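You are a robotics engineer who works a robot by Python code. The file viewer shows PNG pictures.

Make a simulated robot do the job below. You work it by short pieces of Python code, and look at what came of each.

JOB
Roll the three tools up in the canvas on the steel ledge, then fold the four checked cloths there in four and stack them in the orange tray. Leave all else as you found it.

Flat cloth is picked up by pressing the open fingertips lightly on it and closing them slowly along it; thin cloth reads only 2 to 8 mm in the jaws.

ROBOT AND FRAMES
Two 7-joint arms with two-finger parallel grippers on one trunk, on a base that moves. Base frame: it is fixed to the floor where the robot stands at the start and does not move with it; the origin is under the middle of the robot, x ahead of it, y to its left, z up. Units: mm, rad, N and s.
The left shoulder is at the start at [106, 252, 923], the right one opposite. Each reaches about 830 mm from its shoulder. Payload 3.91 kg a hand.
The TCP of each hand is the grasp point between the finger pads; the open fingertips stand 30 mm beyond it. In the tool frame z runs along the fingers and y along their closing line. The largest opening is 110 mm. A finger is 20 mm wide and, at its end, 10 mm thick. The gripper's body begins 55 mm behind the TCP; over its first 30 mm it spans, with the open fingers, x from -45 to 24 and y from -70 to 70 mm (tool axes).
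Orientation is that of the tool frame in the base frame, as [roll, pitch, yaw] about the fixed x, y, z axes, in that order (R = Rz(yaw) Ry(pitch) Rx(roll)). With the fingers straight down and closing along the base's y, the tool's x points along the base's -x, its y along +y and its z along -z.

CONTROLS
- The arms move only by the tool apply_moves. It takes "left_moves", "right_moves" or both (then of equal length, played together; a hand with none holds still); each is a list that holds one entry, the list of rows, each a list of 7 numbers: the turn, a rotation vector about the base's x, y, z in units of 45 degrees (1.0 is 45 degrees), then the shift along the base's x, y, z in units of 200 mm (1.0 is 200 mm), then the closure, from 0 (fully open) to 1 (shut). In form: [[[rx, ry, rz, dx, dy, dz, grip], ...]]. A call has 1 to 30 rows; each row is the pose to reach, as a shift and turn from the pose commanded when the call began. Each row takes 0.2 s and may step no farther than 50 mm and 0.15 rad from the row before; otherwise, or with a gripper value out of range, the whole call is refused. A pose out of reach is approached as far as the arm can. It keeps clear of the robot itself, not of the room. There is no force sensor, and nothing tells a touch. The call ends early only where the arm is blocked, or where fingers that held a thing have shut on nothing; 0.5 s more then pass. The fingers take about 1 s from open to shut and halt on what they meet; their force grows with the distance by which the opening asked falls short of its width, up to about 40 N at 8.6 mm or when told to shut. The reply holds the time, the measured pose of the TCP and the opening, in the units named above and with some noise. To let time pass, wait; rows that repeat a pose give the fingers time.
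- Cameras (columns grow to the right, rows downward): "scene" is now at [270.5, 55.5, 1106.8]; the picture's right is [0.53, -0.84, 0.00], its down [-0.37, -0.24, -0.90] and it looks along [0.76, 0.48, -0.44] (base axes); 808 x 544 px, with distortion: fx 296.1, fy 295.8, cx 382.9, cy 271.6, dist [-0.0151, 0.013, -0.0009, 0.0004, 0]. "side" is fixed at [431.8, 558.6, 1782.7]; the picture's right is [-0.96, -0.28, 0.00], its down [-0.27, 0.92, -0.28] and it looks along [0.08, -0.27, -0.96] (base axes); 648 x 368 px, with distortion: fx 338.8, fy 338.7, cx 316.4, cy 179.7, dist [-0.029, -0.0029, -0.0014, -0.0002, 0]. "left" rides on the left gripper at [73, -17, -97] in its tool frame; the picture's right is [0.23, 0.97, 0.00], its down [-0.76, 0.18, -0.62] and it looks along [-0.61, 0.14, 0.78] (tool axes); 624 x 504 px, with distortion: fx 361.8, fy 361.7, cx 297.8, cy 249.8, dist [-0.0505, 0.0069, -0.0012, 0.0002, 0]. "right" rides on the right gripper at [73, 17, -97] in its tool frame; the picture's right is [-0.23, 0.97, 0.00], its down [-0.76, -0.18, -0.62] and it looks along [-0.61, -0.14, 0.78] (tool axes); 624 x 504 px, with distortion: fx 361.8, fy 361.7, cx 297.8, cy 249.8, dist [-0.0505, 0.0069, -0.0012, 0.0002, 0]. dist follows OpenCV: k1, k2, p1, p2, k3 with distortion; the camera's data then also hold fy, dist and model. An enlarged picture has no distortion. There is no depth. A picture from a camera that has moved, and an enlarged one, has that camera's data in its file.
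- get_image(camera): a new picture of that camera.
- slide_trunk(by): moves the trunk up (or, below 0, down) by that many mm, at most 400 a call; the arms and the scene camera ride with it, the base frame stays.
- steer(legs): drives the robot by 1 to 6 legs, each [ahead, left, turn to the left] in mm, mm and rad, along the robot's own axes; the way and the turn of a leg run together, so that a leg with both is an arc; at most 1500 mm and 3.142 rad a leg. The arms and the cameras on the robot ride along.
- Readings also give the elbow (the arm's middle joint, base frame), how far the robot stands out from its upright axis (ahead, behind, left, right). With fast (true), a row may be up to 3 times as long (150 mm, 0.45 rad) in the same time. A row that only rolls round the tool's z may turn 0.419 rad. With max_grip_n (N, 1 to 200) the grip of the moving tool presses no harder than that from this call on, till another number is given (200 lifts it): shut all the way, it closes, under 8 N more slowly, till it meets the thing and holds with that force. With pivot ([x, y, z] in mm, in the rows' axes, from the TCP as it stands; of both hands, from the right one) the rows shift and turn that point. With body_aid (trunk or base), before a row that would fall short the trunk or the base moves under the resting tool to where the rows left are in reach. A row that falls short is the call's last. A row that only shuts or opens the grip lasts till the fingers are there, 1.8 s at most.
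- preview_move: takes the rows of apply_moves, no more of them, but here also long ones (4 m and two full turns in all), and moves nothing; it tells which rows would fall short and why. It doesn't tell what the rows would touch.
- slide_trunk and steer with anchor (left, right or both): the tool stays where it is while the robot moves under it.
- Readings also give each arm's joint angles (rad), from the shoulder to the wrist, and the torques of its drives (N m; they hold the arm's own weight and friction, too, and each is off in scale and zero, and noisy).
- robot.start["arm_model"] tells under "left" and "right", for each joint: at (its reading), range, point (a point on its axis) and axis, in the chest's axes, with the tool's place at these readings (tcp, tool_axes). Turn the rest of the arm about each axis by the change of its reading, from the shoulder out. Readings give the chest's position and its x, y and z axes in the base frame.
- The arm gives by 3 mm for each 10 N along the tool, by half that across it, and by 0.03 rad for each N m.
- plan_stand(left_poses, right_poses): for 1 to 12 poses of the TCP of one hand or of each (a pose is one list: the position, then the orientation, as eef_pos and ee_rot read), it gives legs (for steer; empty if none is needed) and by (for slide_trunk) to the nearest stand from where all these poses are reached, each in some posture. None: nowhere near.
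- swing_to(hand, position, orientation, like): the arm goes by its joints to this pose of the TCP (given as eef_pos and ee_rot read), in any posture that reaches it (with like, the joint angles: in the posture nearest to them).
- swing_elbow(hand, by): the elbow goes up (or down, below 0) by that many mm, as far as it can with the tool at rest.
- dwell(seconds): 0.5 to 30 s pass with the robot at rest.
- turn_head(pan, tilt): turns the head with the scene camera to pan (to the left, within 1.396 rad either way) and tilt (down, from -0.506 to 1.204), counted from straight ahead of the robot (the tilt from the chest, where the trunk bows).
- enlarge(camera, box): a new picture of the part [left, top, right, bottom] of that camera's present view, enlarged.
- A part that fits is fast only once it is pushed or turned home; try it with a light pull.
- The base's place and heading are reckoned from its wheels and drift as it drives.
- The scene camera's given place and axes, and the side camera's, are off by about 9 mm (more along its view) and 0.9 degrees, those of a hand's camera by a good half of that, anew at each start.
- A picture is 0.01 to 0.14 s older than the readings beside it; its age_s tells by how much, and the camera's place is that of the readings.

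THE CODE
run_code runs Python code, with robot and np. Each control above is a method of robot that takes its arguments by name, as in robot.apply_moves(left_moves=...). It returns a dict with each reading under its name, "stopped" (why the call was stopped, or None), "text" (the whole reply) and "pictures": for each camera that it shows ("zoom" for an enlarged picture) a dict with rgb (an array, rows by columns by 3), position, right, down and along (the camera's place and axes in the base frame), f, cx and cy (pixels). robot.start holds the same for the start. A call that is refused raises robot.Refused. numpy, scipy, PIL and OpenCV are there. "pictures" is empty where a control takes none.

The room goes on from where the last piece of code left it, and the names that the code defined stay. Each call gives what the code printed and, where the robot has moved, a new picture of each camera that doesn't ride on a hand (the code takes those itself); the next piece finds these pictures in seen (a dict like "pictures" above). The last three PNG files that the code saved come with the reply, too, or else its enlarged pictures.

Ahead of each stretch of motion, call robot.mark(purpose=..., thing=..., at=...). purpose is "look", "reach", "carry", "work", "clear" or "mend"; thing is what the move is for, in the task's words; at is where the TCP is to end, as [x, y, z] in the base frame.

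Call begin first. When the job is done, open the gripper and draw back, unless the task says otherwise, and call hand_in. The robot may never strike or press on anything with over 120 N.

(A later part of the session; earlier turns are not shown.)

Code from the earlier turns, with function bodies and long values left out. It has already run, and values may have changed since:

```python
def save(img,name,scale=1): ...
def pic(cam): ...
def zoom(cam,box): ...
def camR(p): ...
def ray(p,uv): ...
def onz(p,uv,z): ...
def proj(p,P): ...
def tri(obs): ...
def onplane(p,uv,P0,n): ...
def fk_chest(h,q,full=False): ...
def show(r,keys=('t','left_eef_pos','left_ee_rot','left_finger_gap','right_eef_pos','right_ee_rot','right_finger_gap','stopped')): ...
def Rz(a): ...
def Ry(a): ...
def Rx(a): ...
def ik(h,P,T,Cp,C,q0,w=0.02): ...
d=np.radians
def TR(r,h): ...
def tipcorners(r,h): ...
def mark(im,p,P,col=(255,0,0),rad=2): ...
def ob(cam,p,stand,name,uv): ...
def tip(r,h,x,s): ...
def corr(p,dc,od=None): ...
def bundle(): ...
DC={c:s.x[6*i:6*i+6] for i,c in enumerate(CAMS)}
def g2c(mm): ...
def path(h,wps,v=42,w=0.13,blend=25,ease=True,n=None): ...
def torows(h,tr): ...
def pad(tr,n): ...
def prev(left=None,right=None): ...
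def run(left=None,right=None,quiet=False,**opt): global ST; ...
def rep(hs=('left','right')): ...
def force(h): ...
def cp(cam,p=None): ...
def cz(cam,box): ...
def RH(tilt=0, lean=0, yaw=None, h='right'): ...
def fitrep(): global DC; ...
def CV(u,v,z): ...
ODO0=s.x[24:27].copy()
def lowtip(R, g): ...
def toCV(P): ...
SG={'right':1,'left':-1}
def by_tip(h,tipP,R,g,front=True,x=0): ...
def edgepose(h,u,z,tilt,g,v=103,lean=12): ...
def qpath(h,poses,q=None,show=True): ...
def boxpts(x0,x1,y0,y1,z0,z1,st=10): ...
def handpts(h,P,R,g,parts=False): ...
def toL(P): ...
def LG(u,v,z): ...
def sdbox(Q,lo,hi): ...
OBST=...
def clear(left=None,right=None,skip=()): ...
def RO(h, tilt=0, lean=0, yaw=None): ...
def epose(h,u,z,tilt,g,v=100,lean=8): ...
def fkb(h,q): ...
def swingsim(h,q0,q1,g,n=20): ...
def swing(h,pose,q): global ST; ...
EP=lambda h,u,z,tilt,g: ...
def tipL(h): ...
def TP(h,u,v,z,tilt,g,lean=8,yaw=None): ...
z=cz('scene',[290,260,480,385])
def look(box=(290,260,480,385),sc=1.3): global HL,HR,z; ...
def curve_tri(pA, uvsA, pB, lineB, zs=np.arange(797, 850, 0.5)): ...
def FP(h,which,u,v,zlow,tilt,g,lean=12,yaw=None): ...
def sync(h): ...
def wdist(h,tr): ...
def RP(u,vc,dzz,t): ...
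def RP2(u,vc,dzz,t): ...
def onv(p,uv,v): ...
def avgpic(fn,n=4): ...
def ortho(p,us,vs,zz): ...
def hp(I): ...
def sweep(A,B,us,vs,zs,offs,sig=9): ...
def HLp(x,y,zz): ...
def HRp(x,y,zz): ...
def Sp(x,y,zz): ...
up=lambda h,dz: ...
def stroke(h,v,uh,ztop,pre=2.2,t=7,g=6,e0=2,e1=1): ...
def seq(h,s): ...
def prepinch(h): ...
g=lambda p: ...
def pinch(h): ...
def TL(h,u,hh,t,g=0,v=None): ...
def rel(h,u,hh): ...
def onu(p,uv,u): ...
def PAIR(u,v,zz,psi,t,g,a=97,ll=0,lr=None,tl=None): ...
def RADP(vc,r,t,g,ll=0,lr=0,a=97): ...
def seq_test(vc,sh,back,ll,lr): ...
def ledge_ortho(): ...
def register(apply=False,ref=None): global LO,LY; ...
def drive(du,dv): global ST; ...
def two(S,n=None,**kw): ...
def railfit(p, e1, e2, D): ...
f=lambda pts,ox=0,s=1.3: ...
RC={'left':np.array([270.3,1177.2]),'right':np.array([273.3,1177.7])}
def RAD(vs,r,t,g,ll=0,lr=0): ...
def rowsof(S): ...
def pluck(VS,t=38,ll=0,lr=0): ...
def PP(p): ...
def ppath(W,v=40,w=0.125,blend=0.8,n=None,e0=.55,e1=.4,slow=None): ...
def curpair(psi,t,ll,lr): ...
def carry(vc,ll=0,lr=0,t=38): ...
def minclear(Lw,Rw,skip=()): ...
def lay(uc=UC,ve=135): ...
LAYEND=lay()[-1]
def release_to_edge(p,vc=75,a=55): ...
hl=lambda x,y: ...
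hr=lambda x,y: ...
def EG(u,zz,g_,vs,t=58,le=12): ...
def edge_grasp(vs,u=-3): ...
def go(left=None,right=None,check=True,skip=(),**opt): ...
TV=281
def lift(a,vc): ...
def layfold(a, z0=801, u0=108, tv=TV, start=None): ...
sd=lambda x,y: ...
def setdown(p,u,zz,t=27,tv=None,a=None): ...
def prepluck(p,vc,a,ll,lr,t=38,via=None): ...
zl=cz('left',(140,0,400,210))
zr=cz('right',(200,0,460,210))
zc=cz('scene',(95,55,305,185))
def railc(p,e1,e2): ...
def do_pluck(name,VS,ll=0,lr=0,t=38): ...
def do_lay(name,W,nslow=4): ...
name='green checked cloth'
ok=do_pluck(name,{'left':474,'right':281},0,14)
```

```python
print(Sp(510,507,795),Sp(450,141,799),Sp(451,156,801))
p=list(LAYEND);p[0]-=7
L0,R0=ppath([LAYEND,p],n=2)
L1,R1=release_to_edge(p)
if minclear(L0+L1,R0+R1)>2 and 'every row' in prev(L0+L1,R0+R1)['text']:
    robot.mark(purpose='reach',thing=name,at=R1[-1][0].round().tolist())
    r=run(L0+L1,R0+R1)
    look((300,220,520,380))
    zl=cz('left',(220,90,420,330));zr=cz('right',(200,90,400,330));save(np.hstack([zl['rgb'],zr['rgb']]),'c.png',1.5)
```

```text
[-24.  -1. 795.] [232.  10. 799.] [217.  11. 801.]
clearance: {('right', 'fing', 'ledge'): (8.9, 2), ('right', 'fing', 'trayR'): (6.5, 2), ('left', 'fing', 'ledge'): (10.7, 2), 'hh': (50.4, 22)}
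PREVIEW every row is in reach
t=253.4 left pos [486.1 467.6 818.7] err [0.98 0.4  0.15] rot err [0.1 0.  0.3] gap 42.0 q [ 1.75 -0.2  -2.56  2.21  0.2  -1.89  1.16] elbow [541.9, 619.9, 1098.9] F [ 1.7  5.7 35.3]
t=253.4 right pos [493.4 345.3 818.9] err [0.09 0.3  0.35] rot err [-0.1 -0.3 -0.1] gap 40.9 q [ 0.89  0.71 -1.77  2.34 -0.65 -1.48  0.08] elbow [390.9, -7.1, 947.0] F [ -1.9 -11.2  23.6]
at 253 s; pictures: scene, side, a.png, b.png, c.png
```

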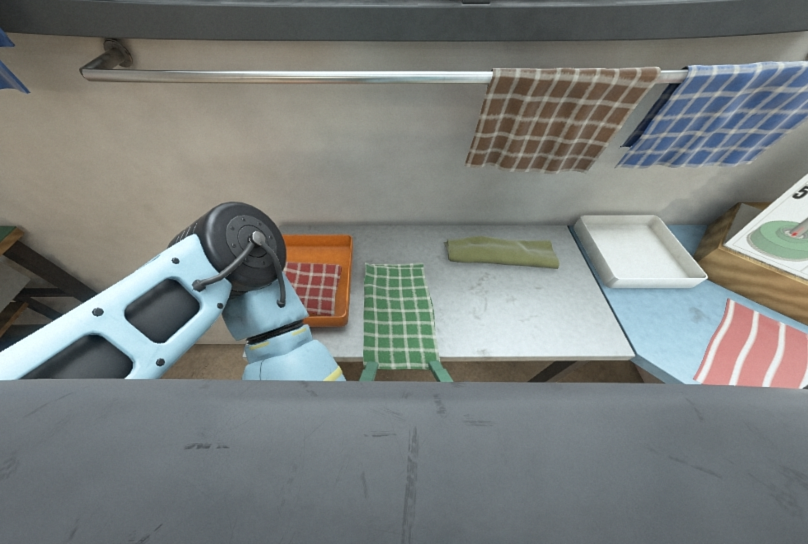

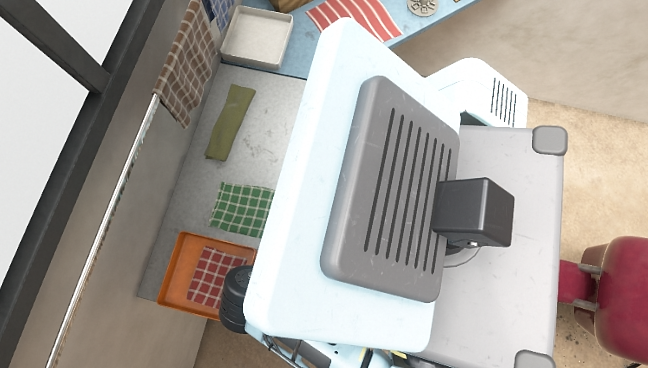

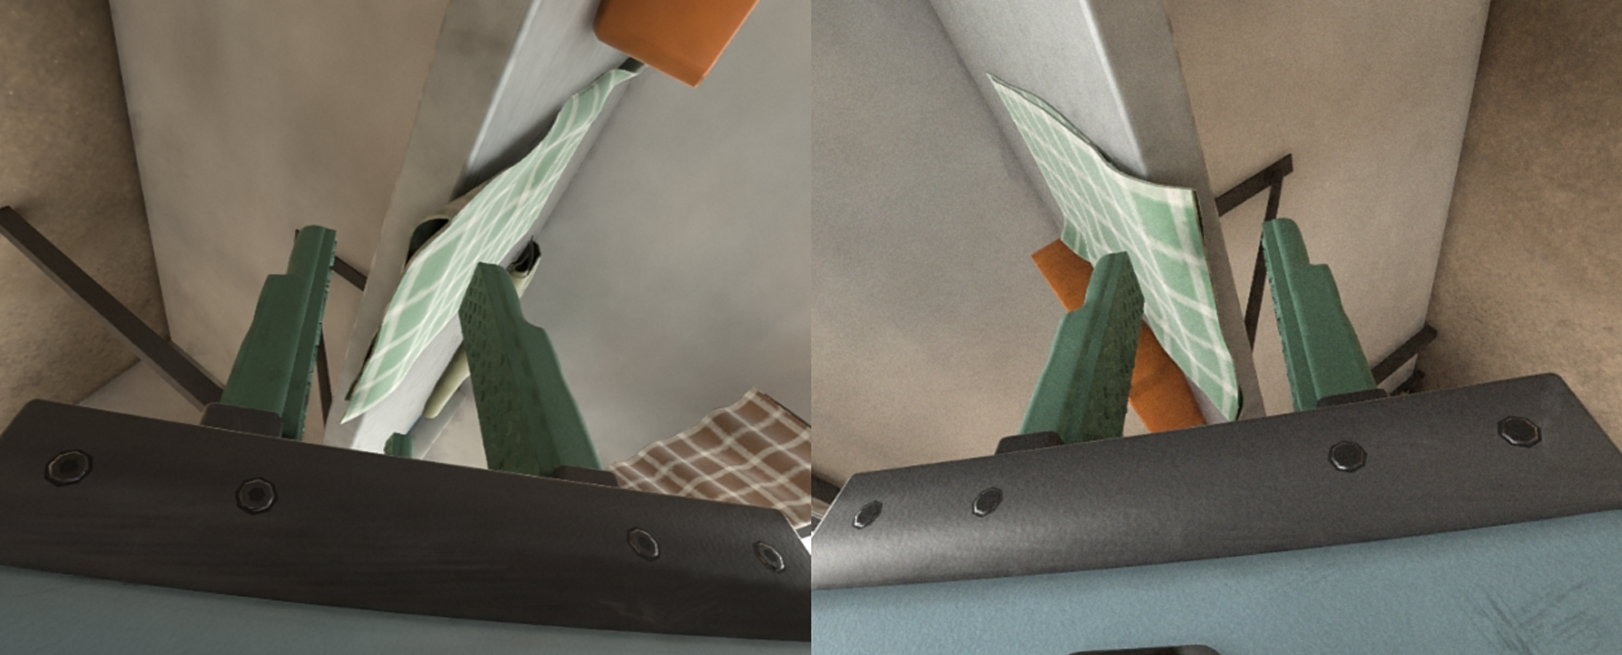

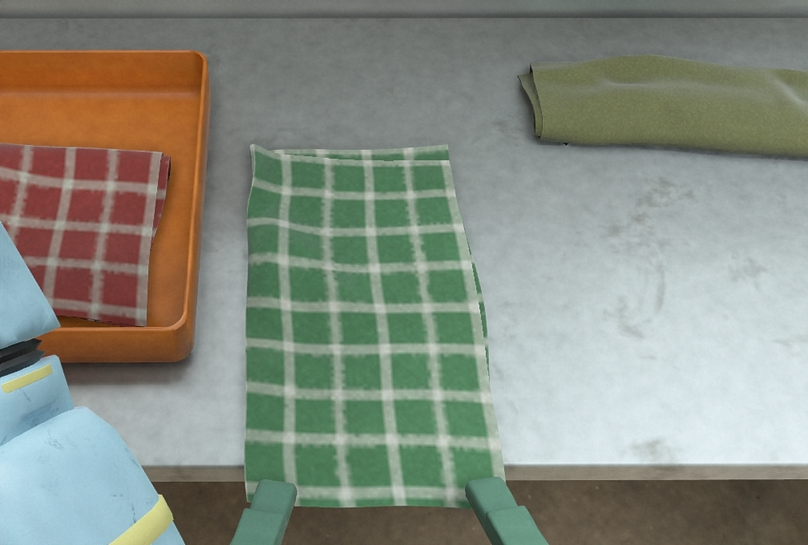

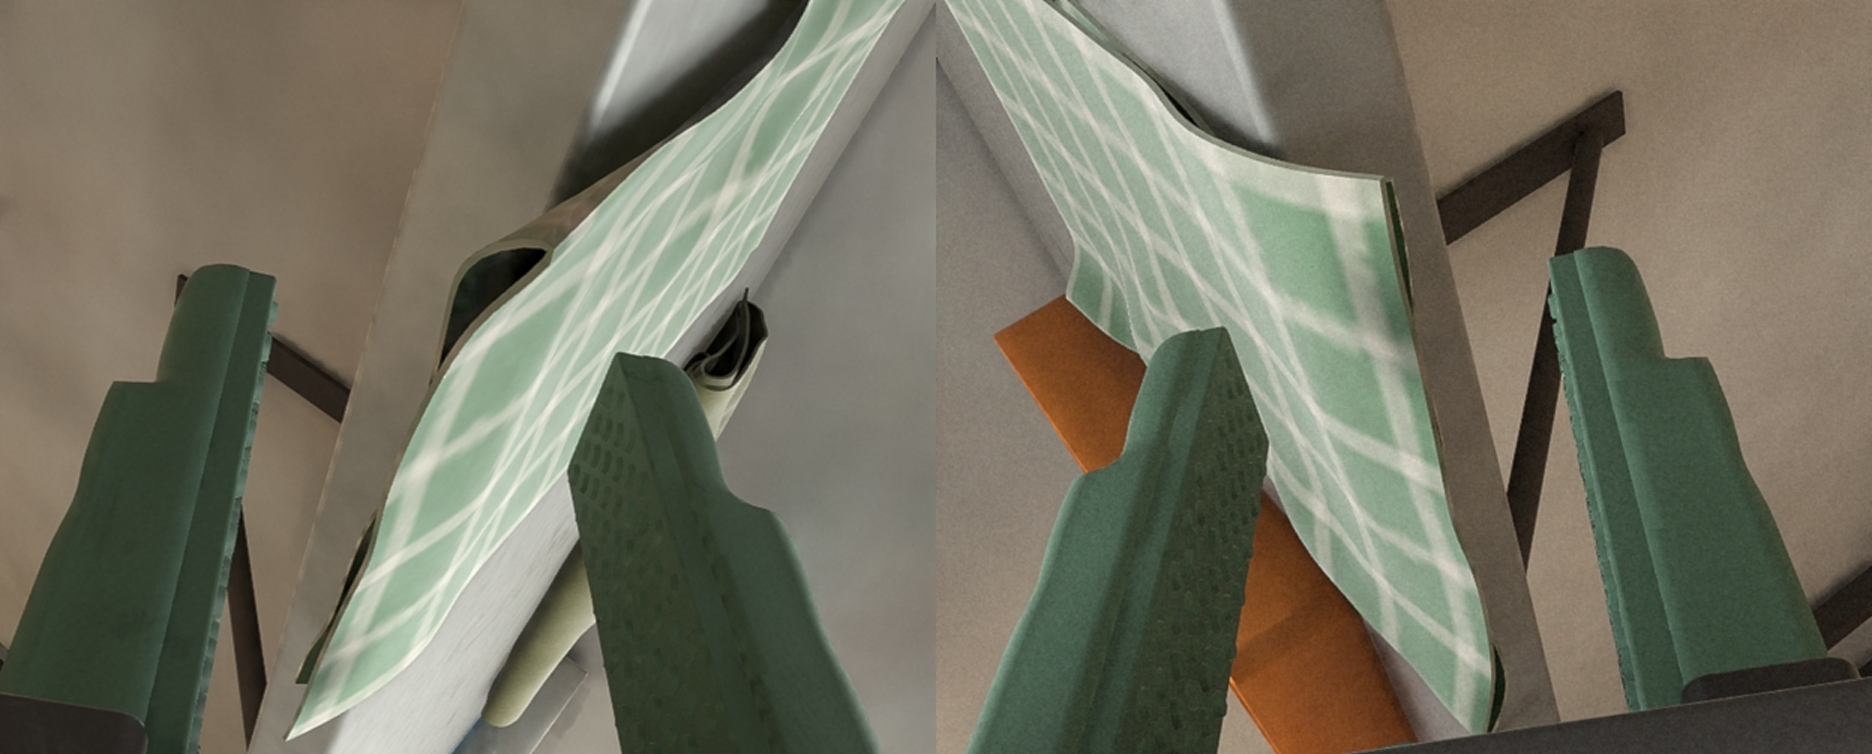

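```python
ZLp=lambda x,y:(zl,(x/1.5,y/1.5));ZRp=lambda x,y:(zr,((x-936)/1.5,y/1.5))
for n,obs in (('top R',[ZLp(287,740),ZRp(1381,180)]),('low R',[ZLp(297,682),ZRp(1393,180)]),('fold top',[ZLp(552,248),ZRp(1487,733)]),('fold low',[ZLp(455,278),ZRp(1505,680)])):
    P,e=tri(obs);print(n,toL(P).round(1),np.round(e,1))
print('sides',Sp(246,465,806),Sp(502,465,800),'far',Sp(251,146,806),Sp(448,146,799))
```

```text
top R [[-24.7   1.3 794.7]] [1. 1.]
low R [[-15.8   8.7 789. ]] [1.1 1.1]
fold top [[-21.6 145.6 805.1]] [1.1 1.1]
fold low [[-20.8 133.1 795.4]] [0.3 0.3]
sides [ -4. 146. 806.] [ -3.   2. 800.] far [223. 150. 806.] [228.  12. 799.]
at 253 s; pictures: none, as the robot has not moved
```

```python
def do_edge(name,vs):
    Lw,Rw=rowsof([EG(*p,vs) for p in((-35,776,46),(-19,774,48),(-10,779,45),(-8,789,32),(-6,797,16),(-4.5,800,0),(-4.5,801,0))])
    robot.mark(purpose='reach',thing=name,at=Rw[-1][0].round().tolist())
    r=go(Lw,Rw,max_grip_n=200)
    return r is not None and not r['stopped'] and all(1.8<r[h+'_finger_gap']<6 for h in SG)
def to_tray(a,vc,z0,u0,tv=TV,L=230):
    zt=max(1084,z0+L+34)
    return [curpair(0,58,12,12),[18,vc+3,856,0,42,0,a,12,12],[70,vc+14,960,0,29,0,a,12,12],[96,vc+28,zt-4,0,25,0,a,12,12],[u0+2,205,zt+6,0,25,0,a,12,12],[u0-2,tv,zt,0,25,0,a,12,12],[u0-2,tv,z0+L+18,0,25,0,a,12,12],[u0+8,tv,z0+L-2,0,25,0,a,12,12],[u0+108,tv,z0+133,0,30,0,a,12,12]]
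def do_tray(name,W):
    Lw,Rw=ppath(W,v=38,slow=[1,1,1,1,1.15,2.0,1.6,1.45],blend=.7);print(len(Lw))
    if minclear(Lw,Rw)>2:
        robot.mark(purpose='carry',thing=name,at=Rw[-1][0].round().tolist())
        return go(Lw,Rw,check=False)
ok=do_edge(name,{'left':128,'right':24});print(ok)
if ok:
    WT=to_tray(52,76,811,96,tv=283)
    r=do_tray(name,WT)
look((220,210,390,345))
```

```text
clearance: {('right', 'fing', 'ledge'): (3.3, 5), ('left', 'fing', 'ledge'): (4.0, 5), 'hh': (44.5, 0)}
PREVIEW every row is in reach
t=255.2 left pos [519.9 466.8 820.4] err [ 1.22 -0.65  2.85] rot err [-0.4 -1.   0.4] gap 2.9 q [ 1.66  0.04 -2.41  2.16 -0.01 -1.82  0.87] elbow [539.1, 693.1, 1070.0] F [-1.4  7.9 23.5]
t=255.2 right pos [527.3 351.7 820.3] err [0.83 0.47 3.75] rot err [ 0.1 -0.6 -0.1] gap 2.6 q [ 0.95  0.7  -1.71  2.29 -0.56 -1.42  0.08] elbow [407.0, -3.0, 954.0] F [-0.9 -6.9 14.3]
True
23
clearance: {('right', 'fing', 'ledge'): (8.9, 0), ('left', 'fing', 'ledge'): (8.9, 0), 'hh': (44.4, 19)}
PREVIEW every row is in reach
t=260.3 left pos [724.2 688.9 969.5] err [1.13 0.29 0.09] rot err [-0.1  0.2  0.1] gap 2.6 q [ 2.02  0.95 -1.84  1.95  1.15 -0.93 -0.44] elbow [429.9, 949.1, 1195.0] F [ 1.4  2.7 22.9]
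t=260.3 right pos [731.7 572.2 969.7] err [ 0.85 -0.19  0.29] rot err [-0.1  0.1  0.2] gap 2.6 q [ 1.7   0.   -1.43  1.43  0.84 -1.35 -0.23] elbow [574.9, 226.0, 1108.9] F [11.   6.4 28.9]
at 260 s; pictures: scene, side, a.png, b.png
```

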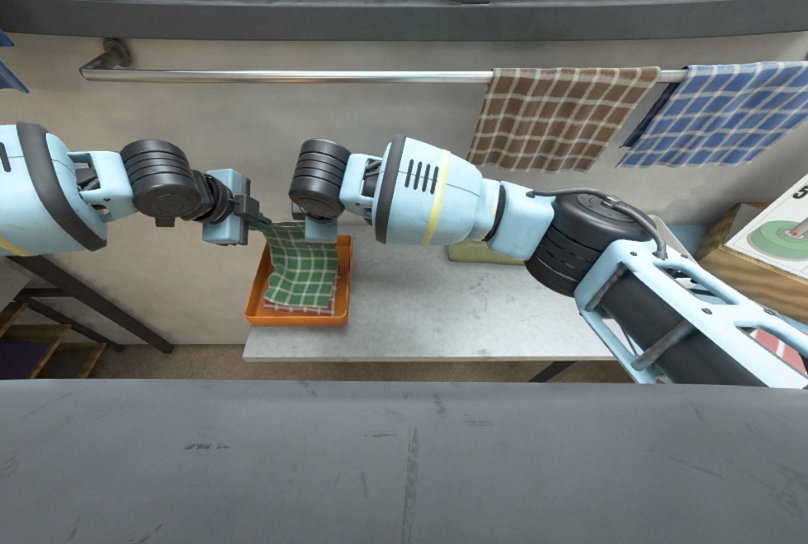

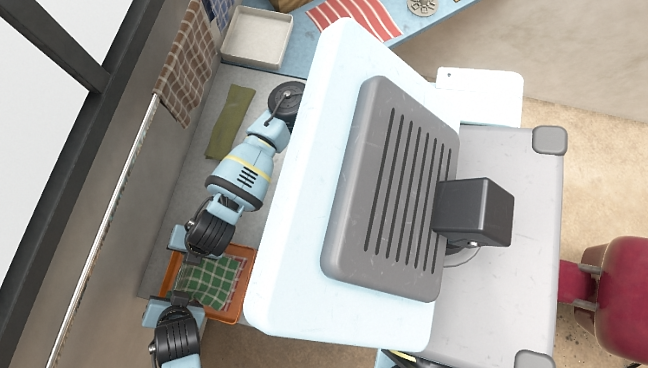

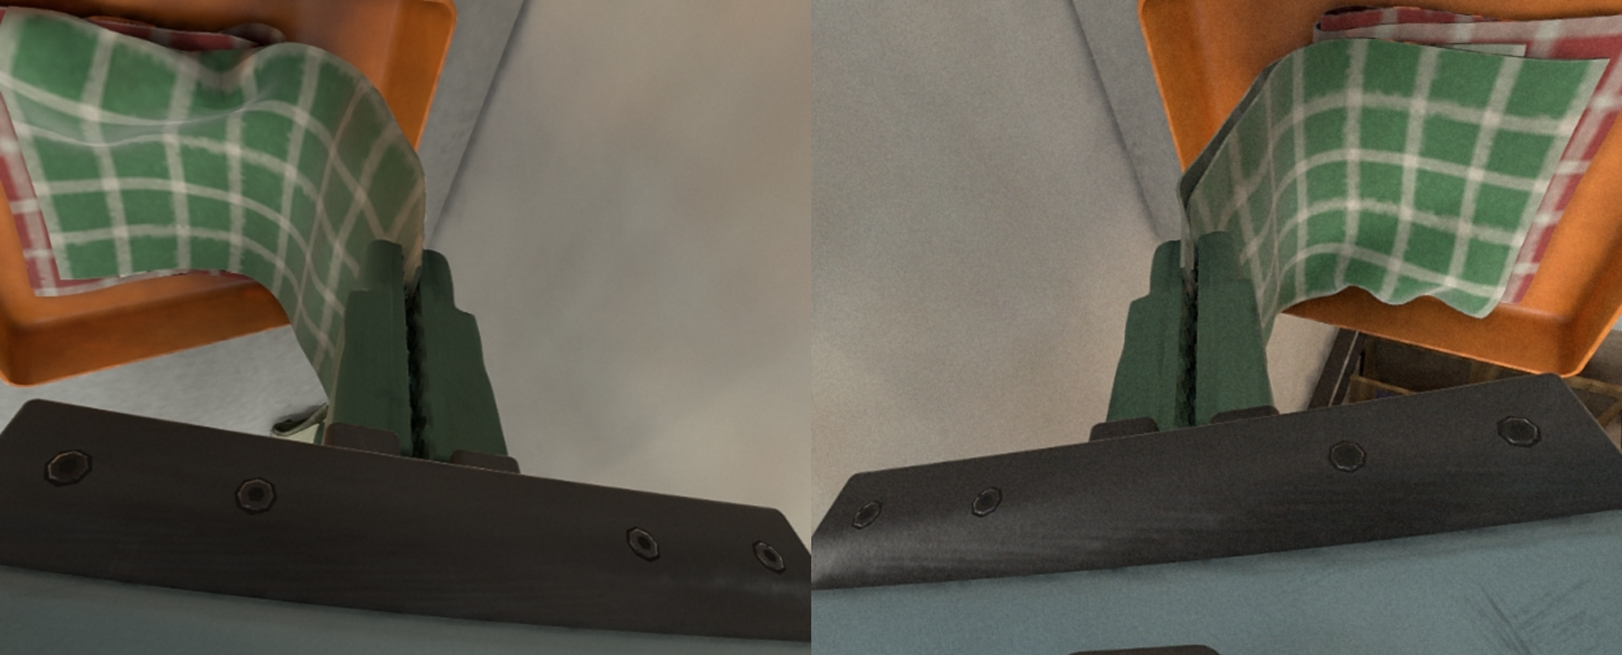

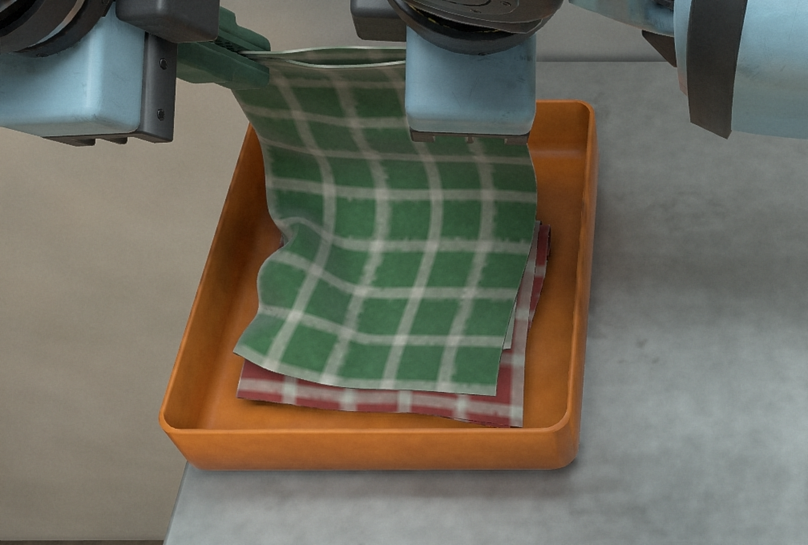

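```python
zr=cz('right',(400,0,624,140));save(g(zr),'a.png',2)
z2=cz('scene',(300,275,350,325));save(g(z2),'b.png',1.8)
for n,obs in (('edge R',[hr(1610,59),(z,(496,395)),hl(62,278)]),('edge L',[hr(1482,318),(z,(234,351))]),('under corner',[hr(1526,45),(z,(511,349))]),('edge mid',[hr(1553,175),(z,(388,387))])):
    P,e=tri(obs);print(n,toL(P).round(1),np.round(e,1))
```

```text
edge R [[ 99.9 224.6 811.5]] [1.  1.1 0.5]
edge L [[113.8 357.  831.1]] [0.1 0.1]
under corner [[128.3 220.3 809.7]] [1. 1.]
edge mid [[104.5 280.2 807.9]] [1.9 1.9]
at 260 s; pictures: a.png, b.png
```

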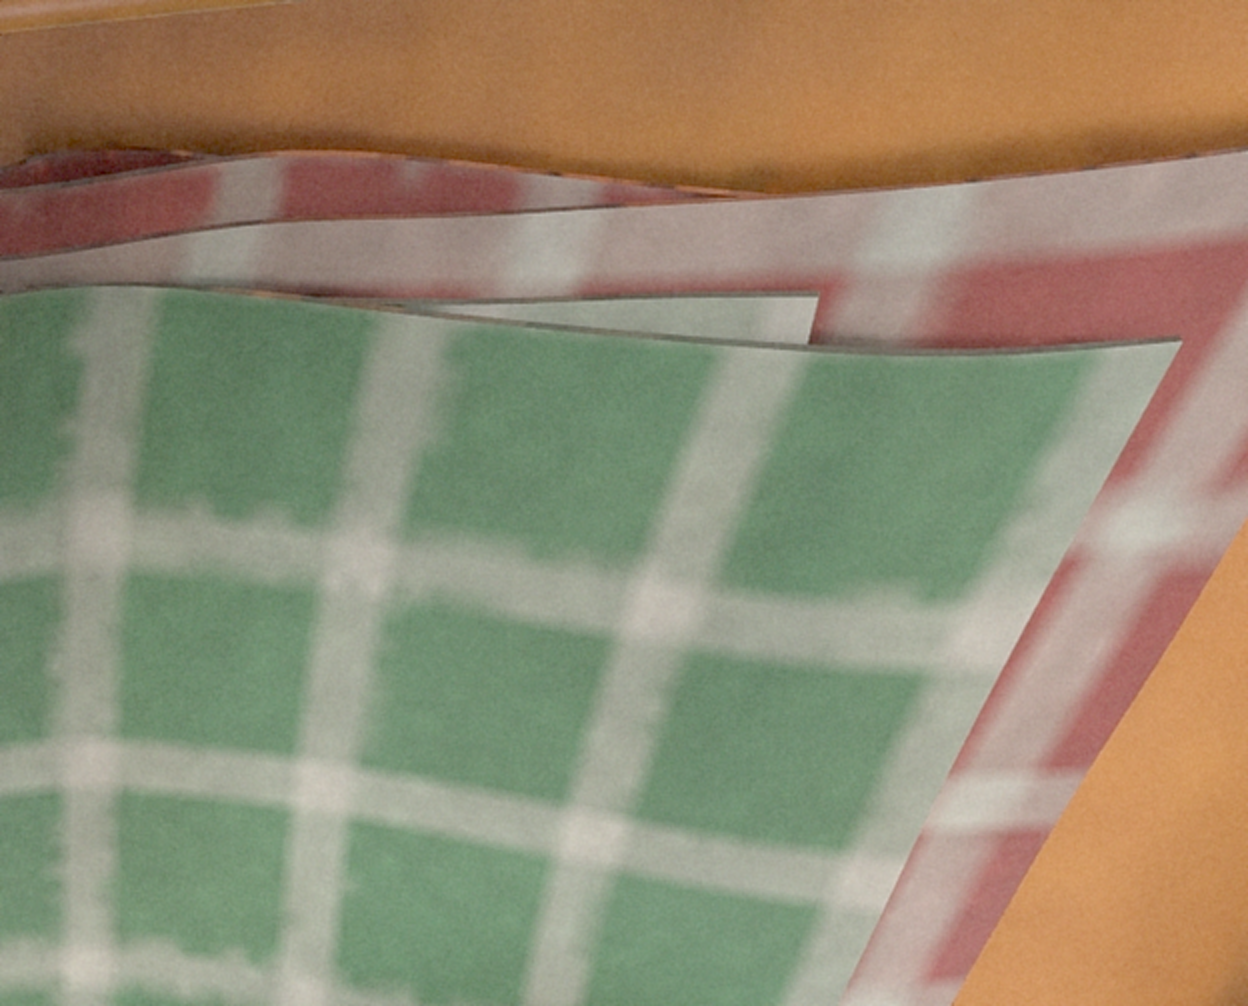

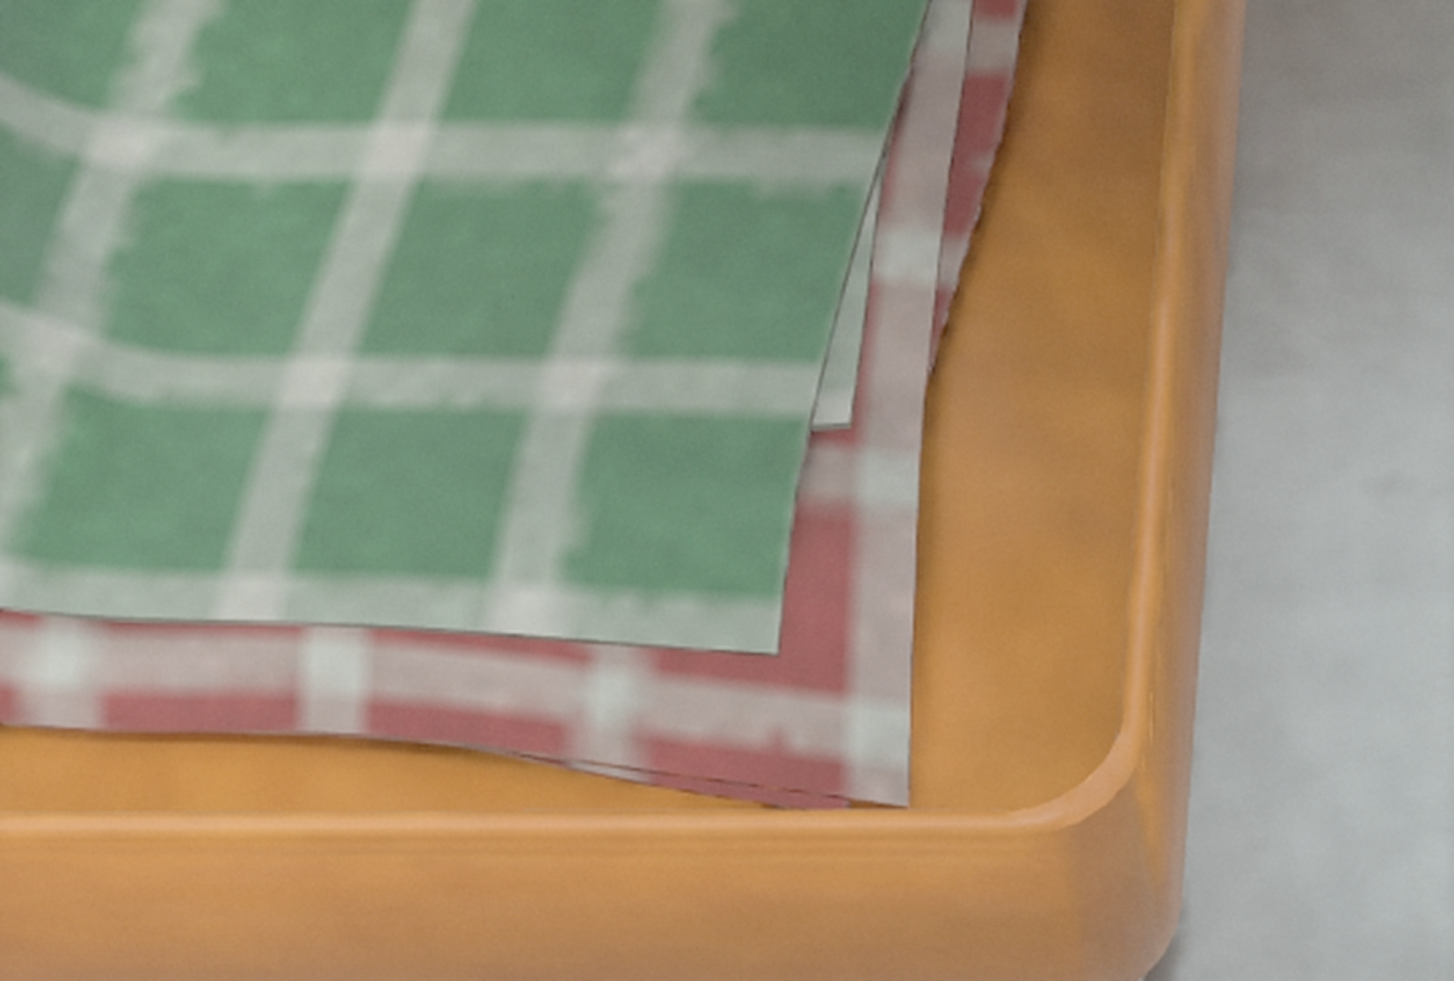

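```python
p0=WT[-1];p1=[250,283,938,0,30,0,52,12,12]
Lw,Rw=ppath([p0,p1],n=4)
robot.mark(purpose='work',thing=name,at=Rw[-1][0].round().tolist())
r=go(Lw,Rw)
look((220,210,390,345))
```

```text
clearance: {'hh': (44.4, 1)}
PREVIEW every row is in reach
t=261.6 left pos [769.9 691.7 963.2] err [ 0.94  0.02 -0.21] rot err [-0.1  0.3  0.2] gap 2.6 q [ 1.99  0.86 -1.82  1.76  1.23 -0.89 -0.56] elbow [453.1, 929.1, 1189.9] F [ 3.7  1.7 22.6]
t=261.6 right pos [777.2 575.6 963.6] err [0.45 0.13 0.19] rot err [-0.2  0.1  0.3] gap 2.6 q [ 1.71 -0.05 -1.41  1.21  0.87 -1.26 -0.37] elbow [572.0, 244.0, 1111.0] F [13.9  9.1 28.3]
at 262 s; pictures: scene, side, a.png, b.png
```

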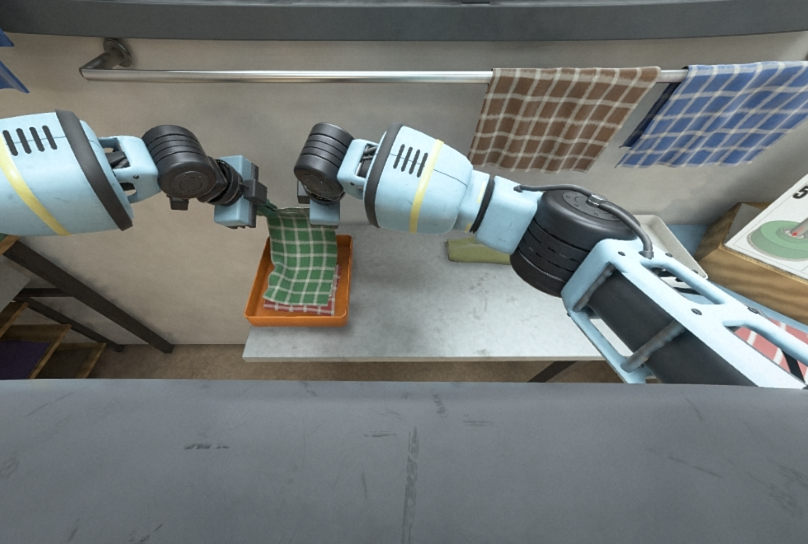

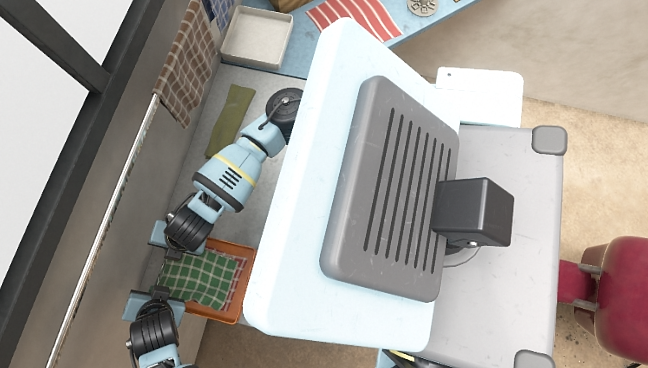

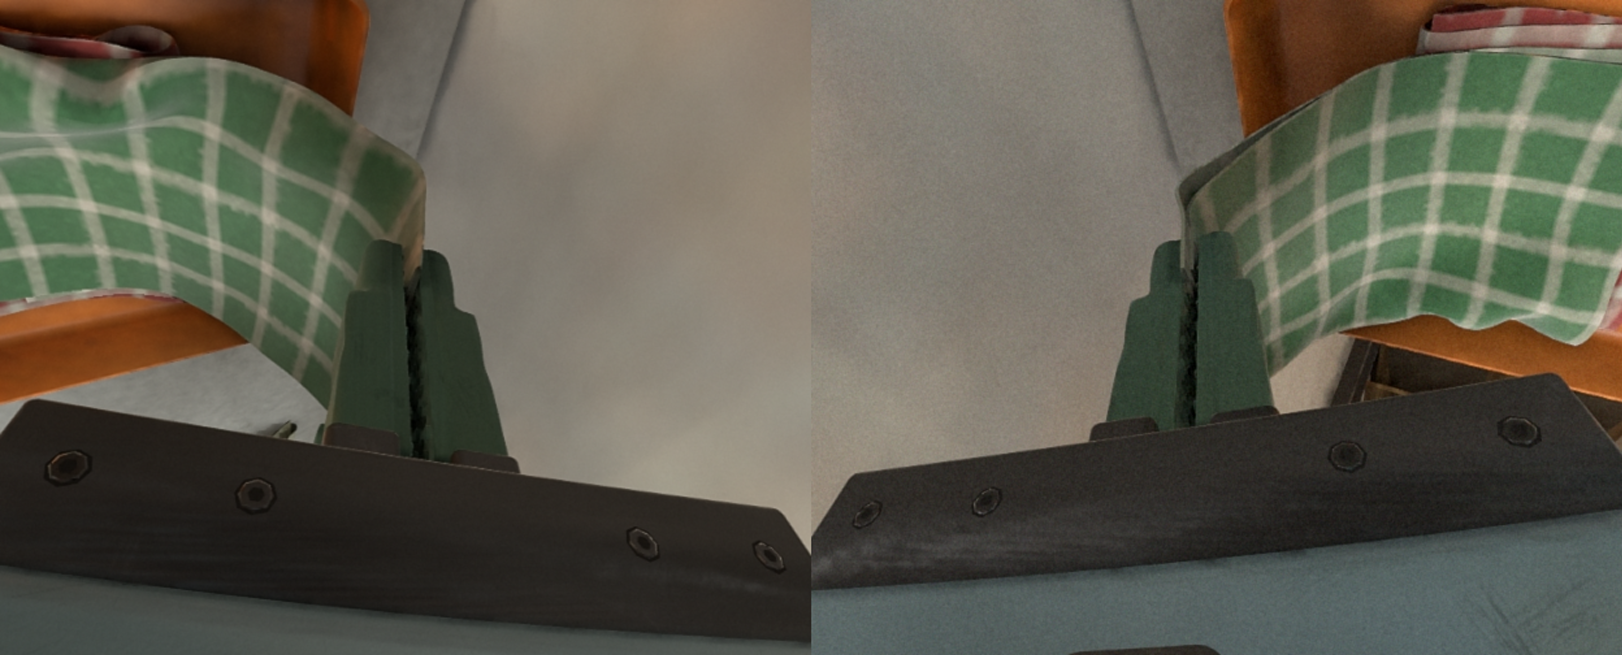

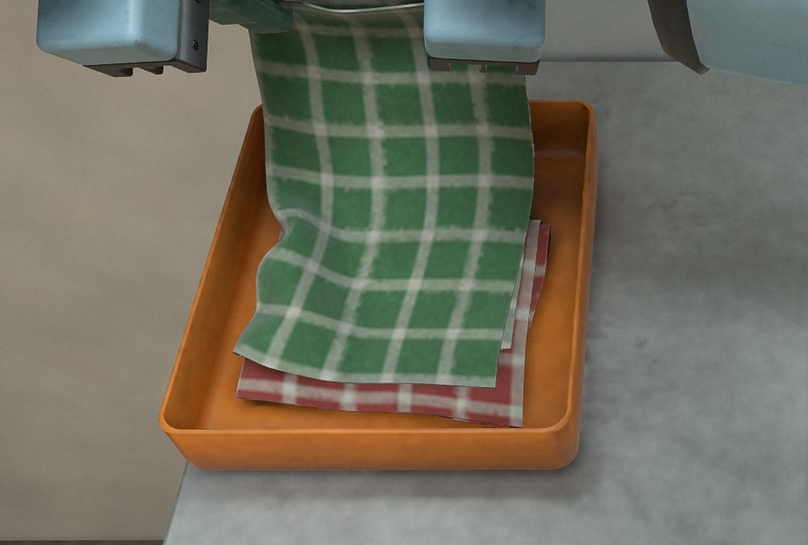

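```python
def back_arc(e,z0,tv,a):
    return [[e+104,tv,z0+133,0,30,0,a,12,12],[e+73,tv,z0+119,0,31,0,a,12,12],[e+44,tv,z0+93,0,32,0,a,12,12],[e+24,tv,z0+60,0,32,0,a,12,12]]
WB=back_arc(113,812,283,52)
L0,R0=ppath([p1,[262,283,937,0,30,0,52,12,12]],n=2)
L1,R1=ppath([[262,283,937,0,30,0,52,12,12]]+WB,v=28,blend=.6)
robot.mark(purpose='work',thing=name,at=R1[-1][0].round().tolist())
r=go(L0+L1,R0+R1)
look((220,210,390,345))
zs_=corr(zoom('side',(150,220,260,330)),DC['side'],ODO0);save(zs_['rgb'],'c.png',2)
```

```text
clearance: {'hh': (44.4, 7)}
PREVIEW every row is in reach
t=263.8 left pos [656.3 684.2 896.7] err [ 0.96  0.13 -0.19] rot err [-0.   0.3  0.4] gap 2.6 q [ 1.86  1.03 -1.91  2.15  0.75 -0.9  -0.17] elbow [405.1, 965.0, 1157.8] F [ 1.2  3.5 22. ]
t=263.8 right pos [663.3 568.1 897.5] err [0.17 0.25 0.61] rot err [-0.3  0.2  0.2] gap 2.6 q [ 1.57  0.04 -1.56  1.63  0.64 -1.38 -0.01] elbow [562.0, 214.0, 1062.1] F [ 9.2  5.6 26.8]
at 264 s; pictures: scene, side, a.png, b.png, c.png
```

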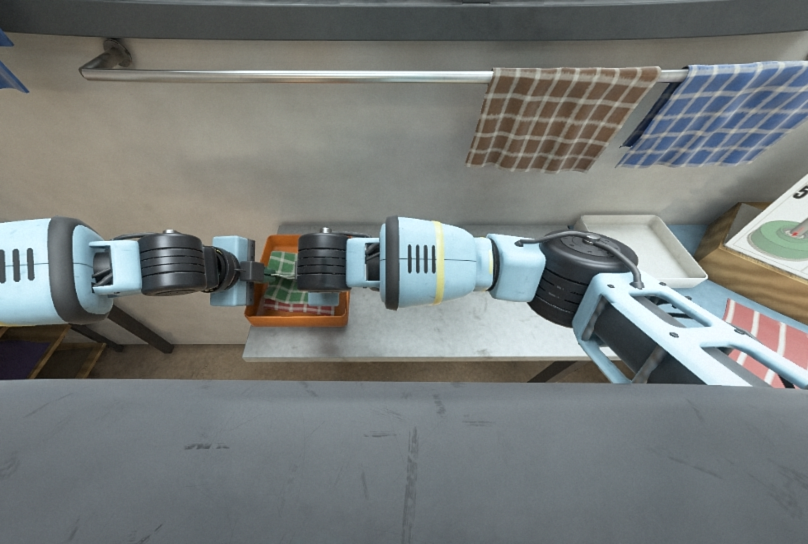

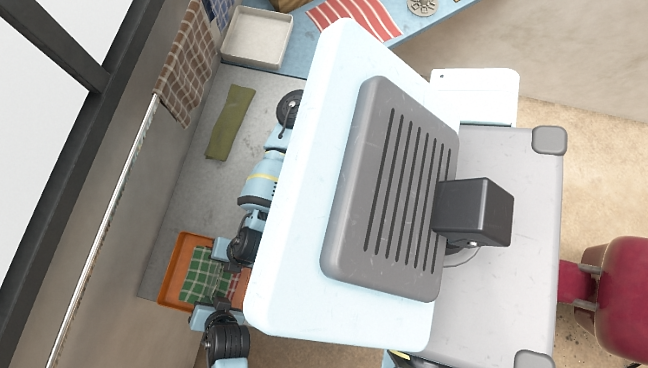

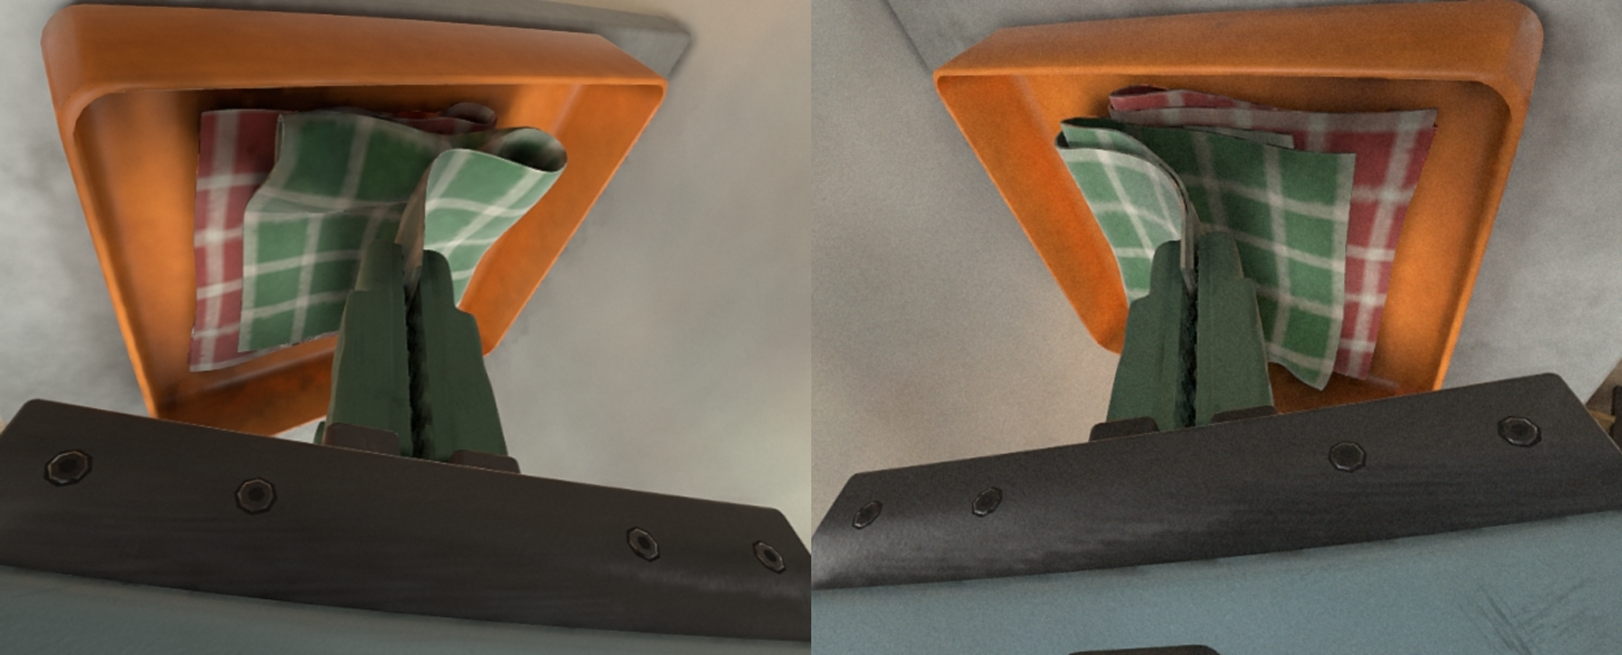

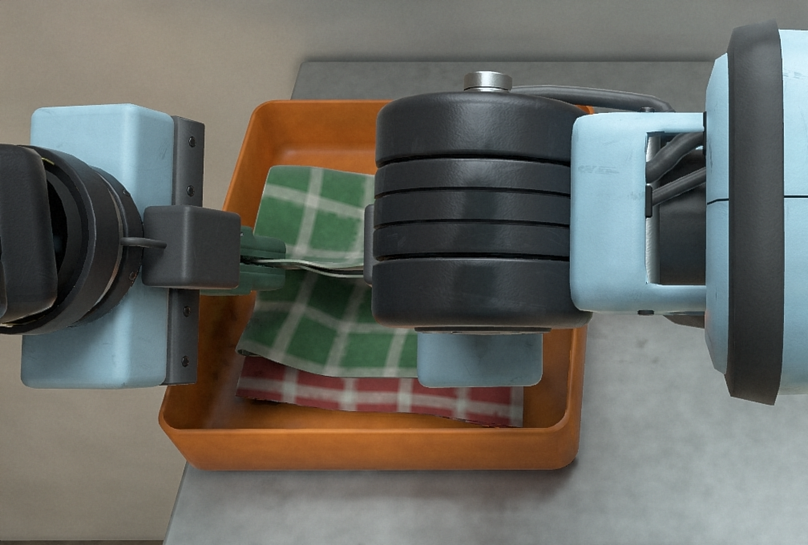

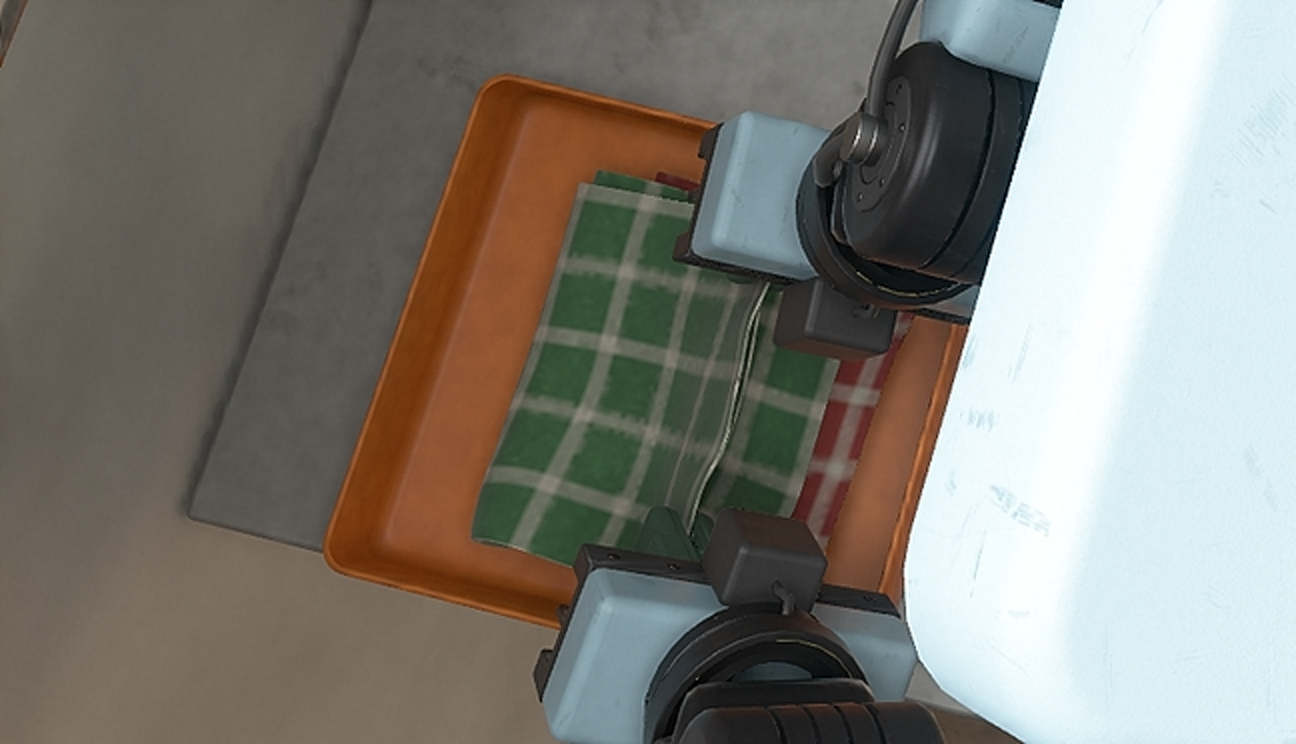

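```python
for n,obs in (('edge R',[hr(1356,154),hl(239,350)]),('edge L',[hr(1322,390),(z,(236,351)),hl(280,114)]),('fold L',[hl(567,160),(z,(270,167)),sd(472,540)]),('fold R',[hr(1058,147),sd(581,184)]),('s5 mid',[sd(585,415),(z,(358,205))])):
    P,e=tri(obs);print(n,toL(P).round(1),np.round(e,1))
print('under',HRp(1293,136,810))
zl=cz('left',(270,70,460,260));zr=cz('right',(160,60,440,260));save(g(zr),'a.png',2);save(g(zl),'b.png',1.5)
```

```text
edge R [[108.1 226.1 810.7]] [0.2 0.2]
edge L [[116.  360.2 827.1]] [2.1 2.2 2.2]
fold L [[220.2 356.4 852.1]] [2.8 0.9 3.6]
fold R [[231.2 220.6 832.3]] [0.5 0.5]
s5 mid [[196.4 305.1 846.7]] [1. 1.]
under [131. 222. 810.]
at 264 s; pictures: a.png, b.png
```

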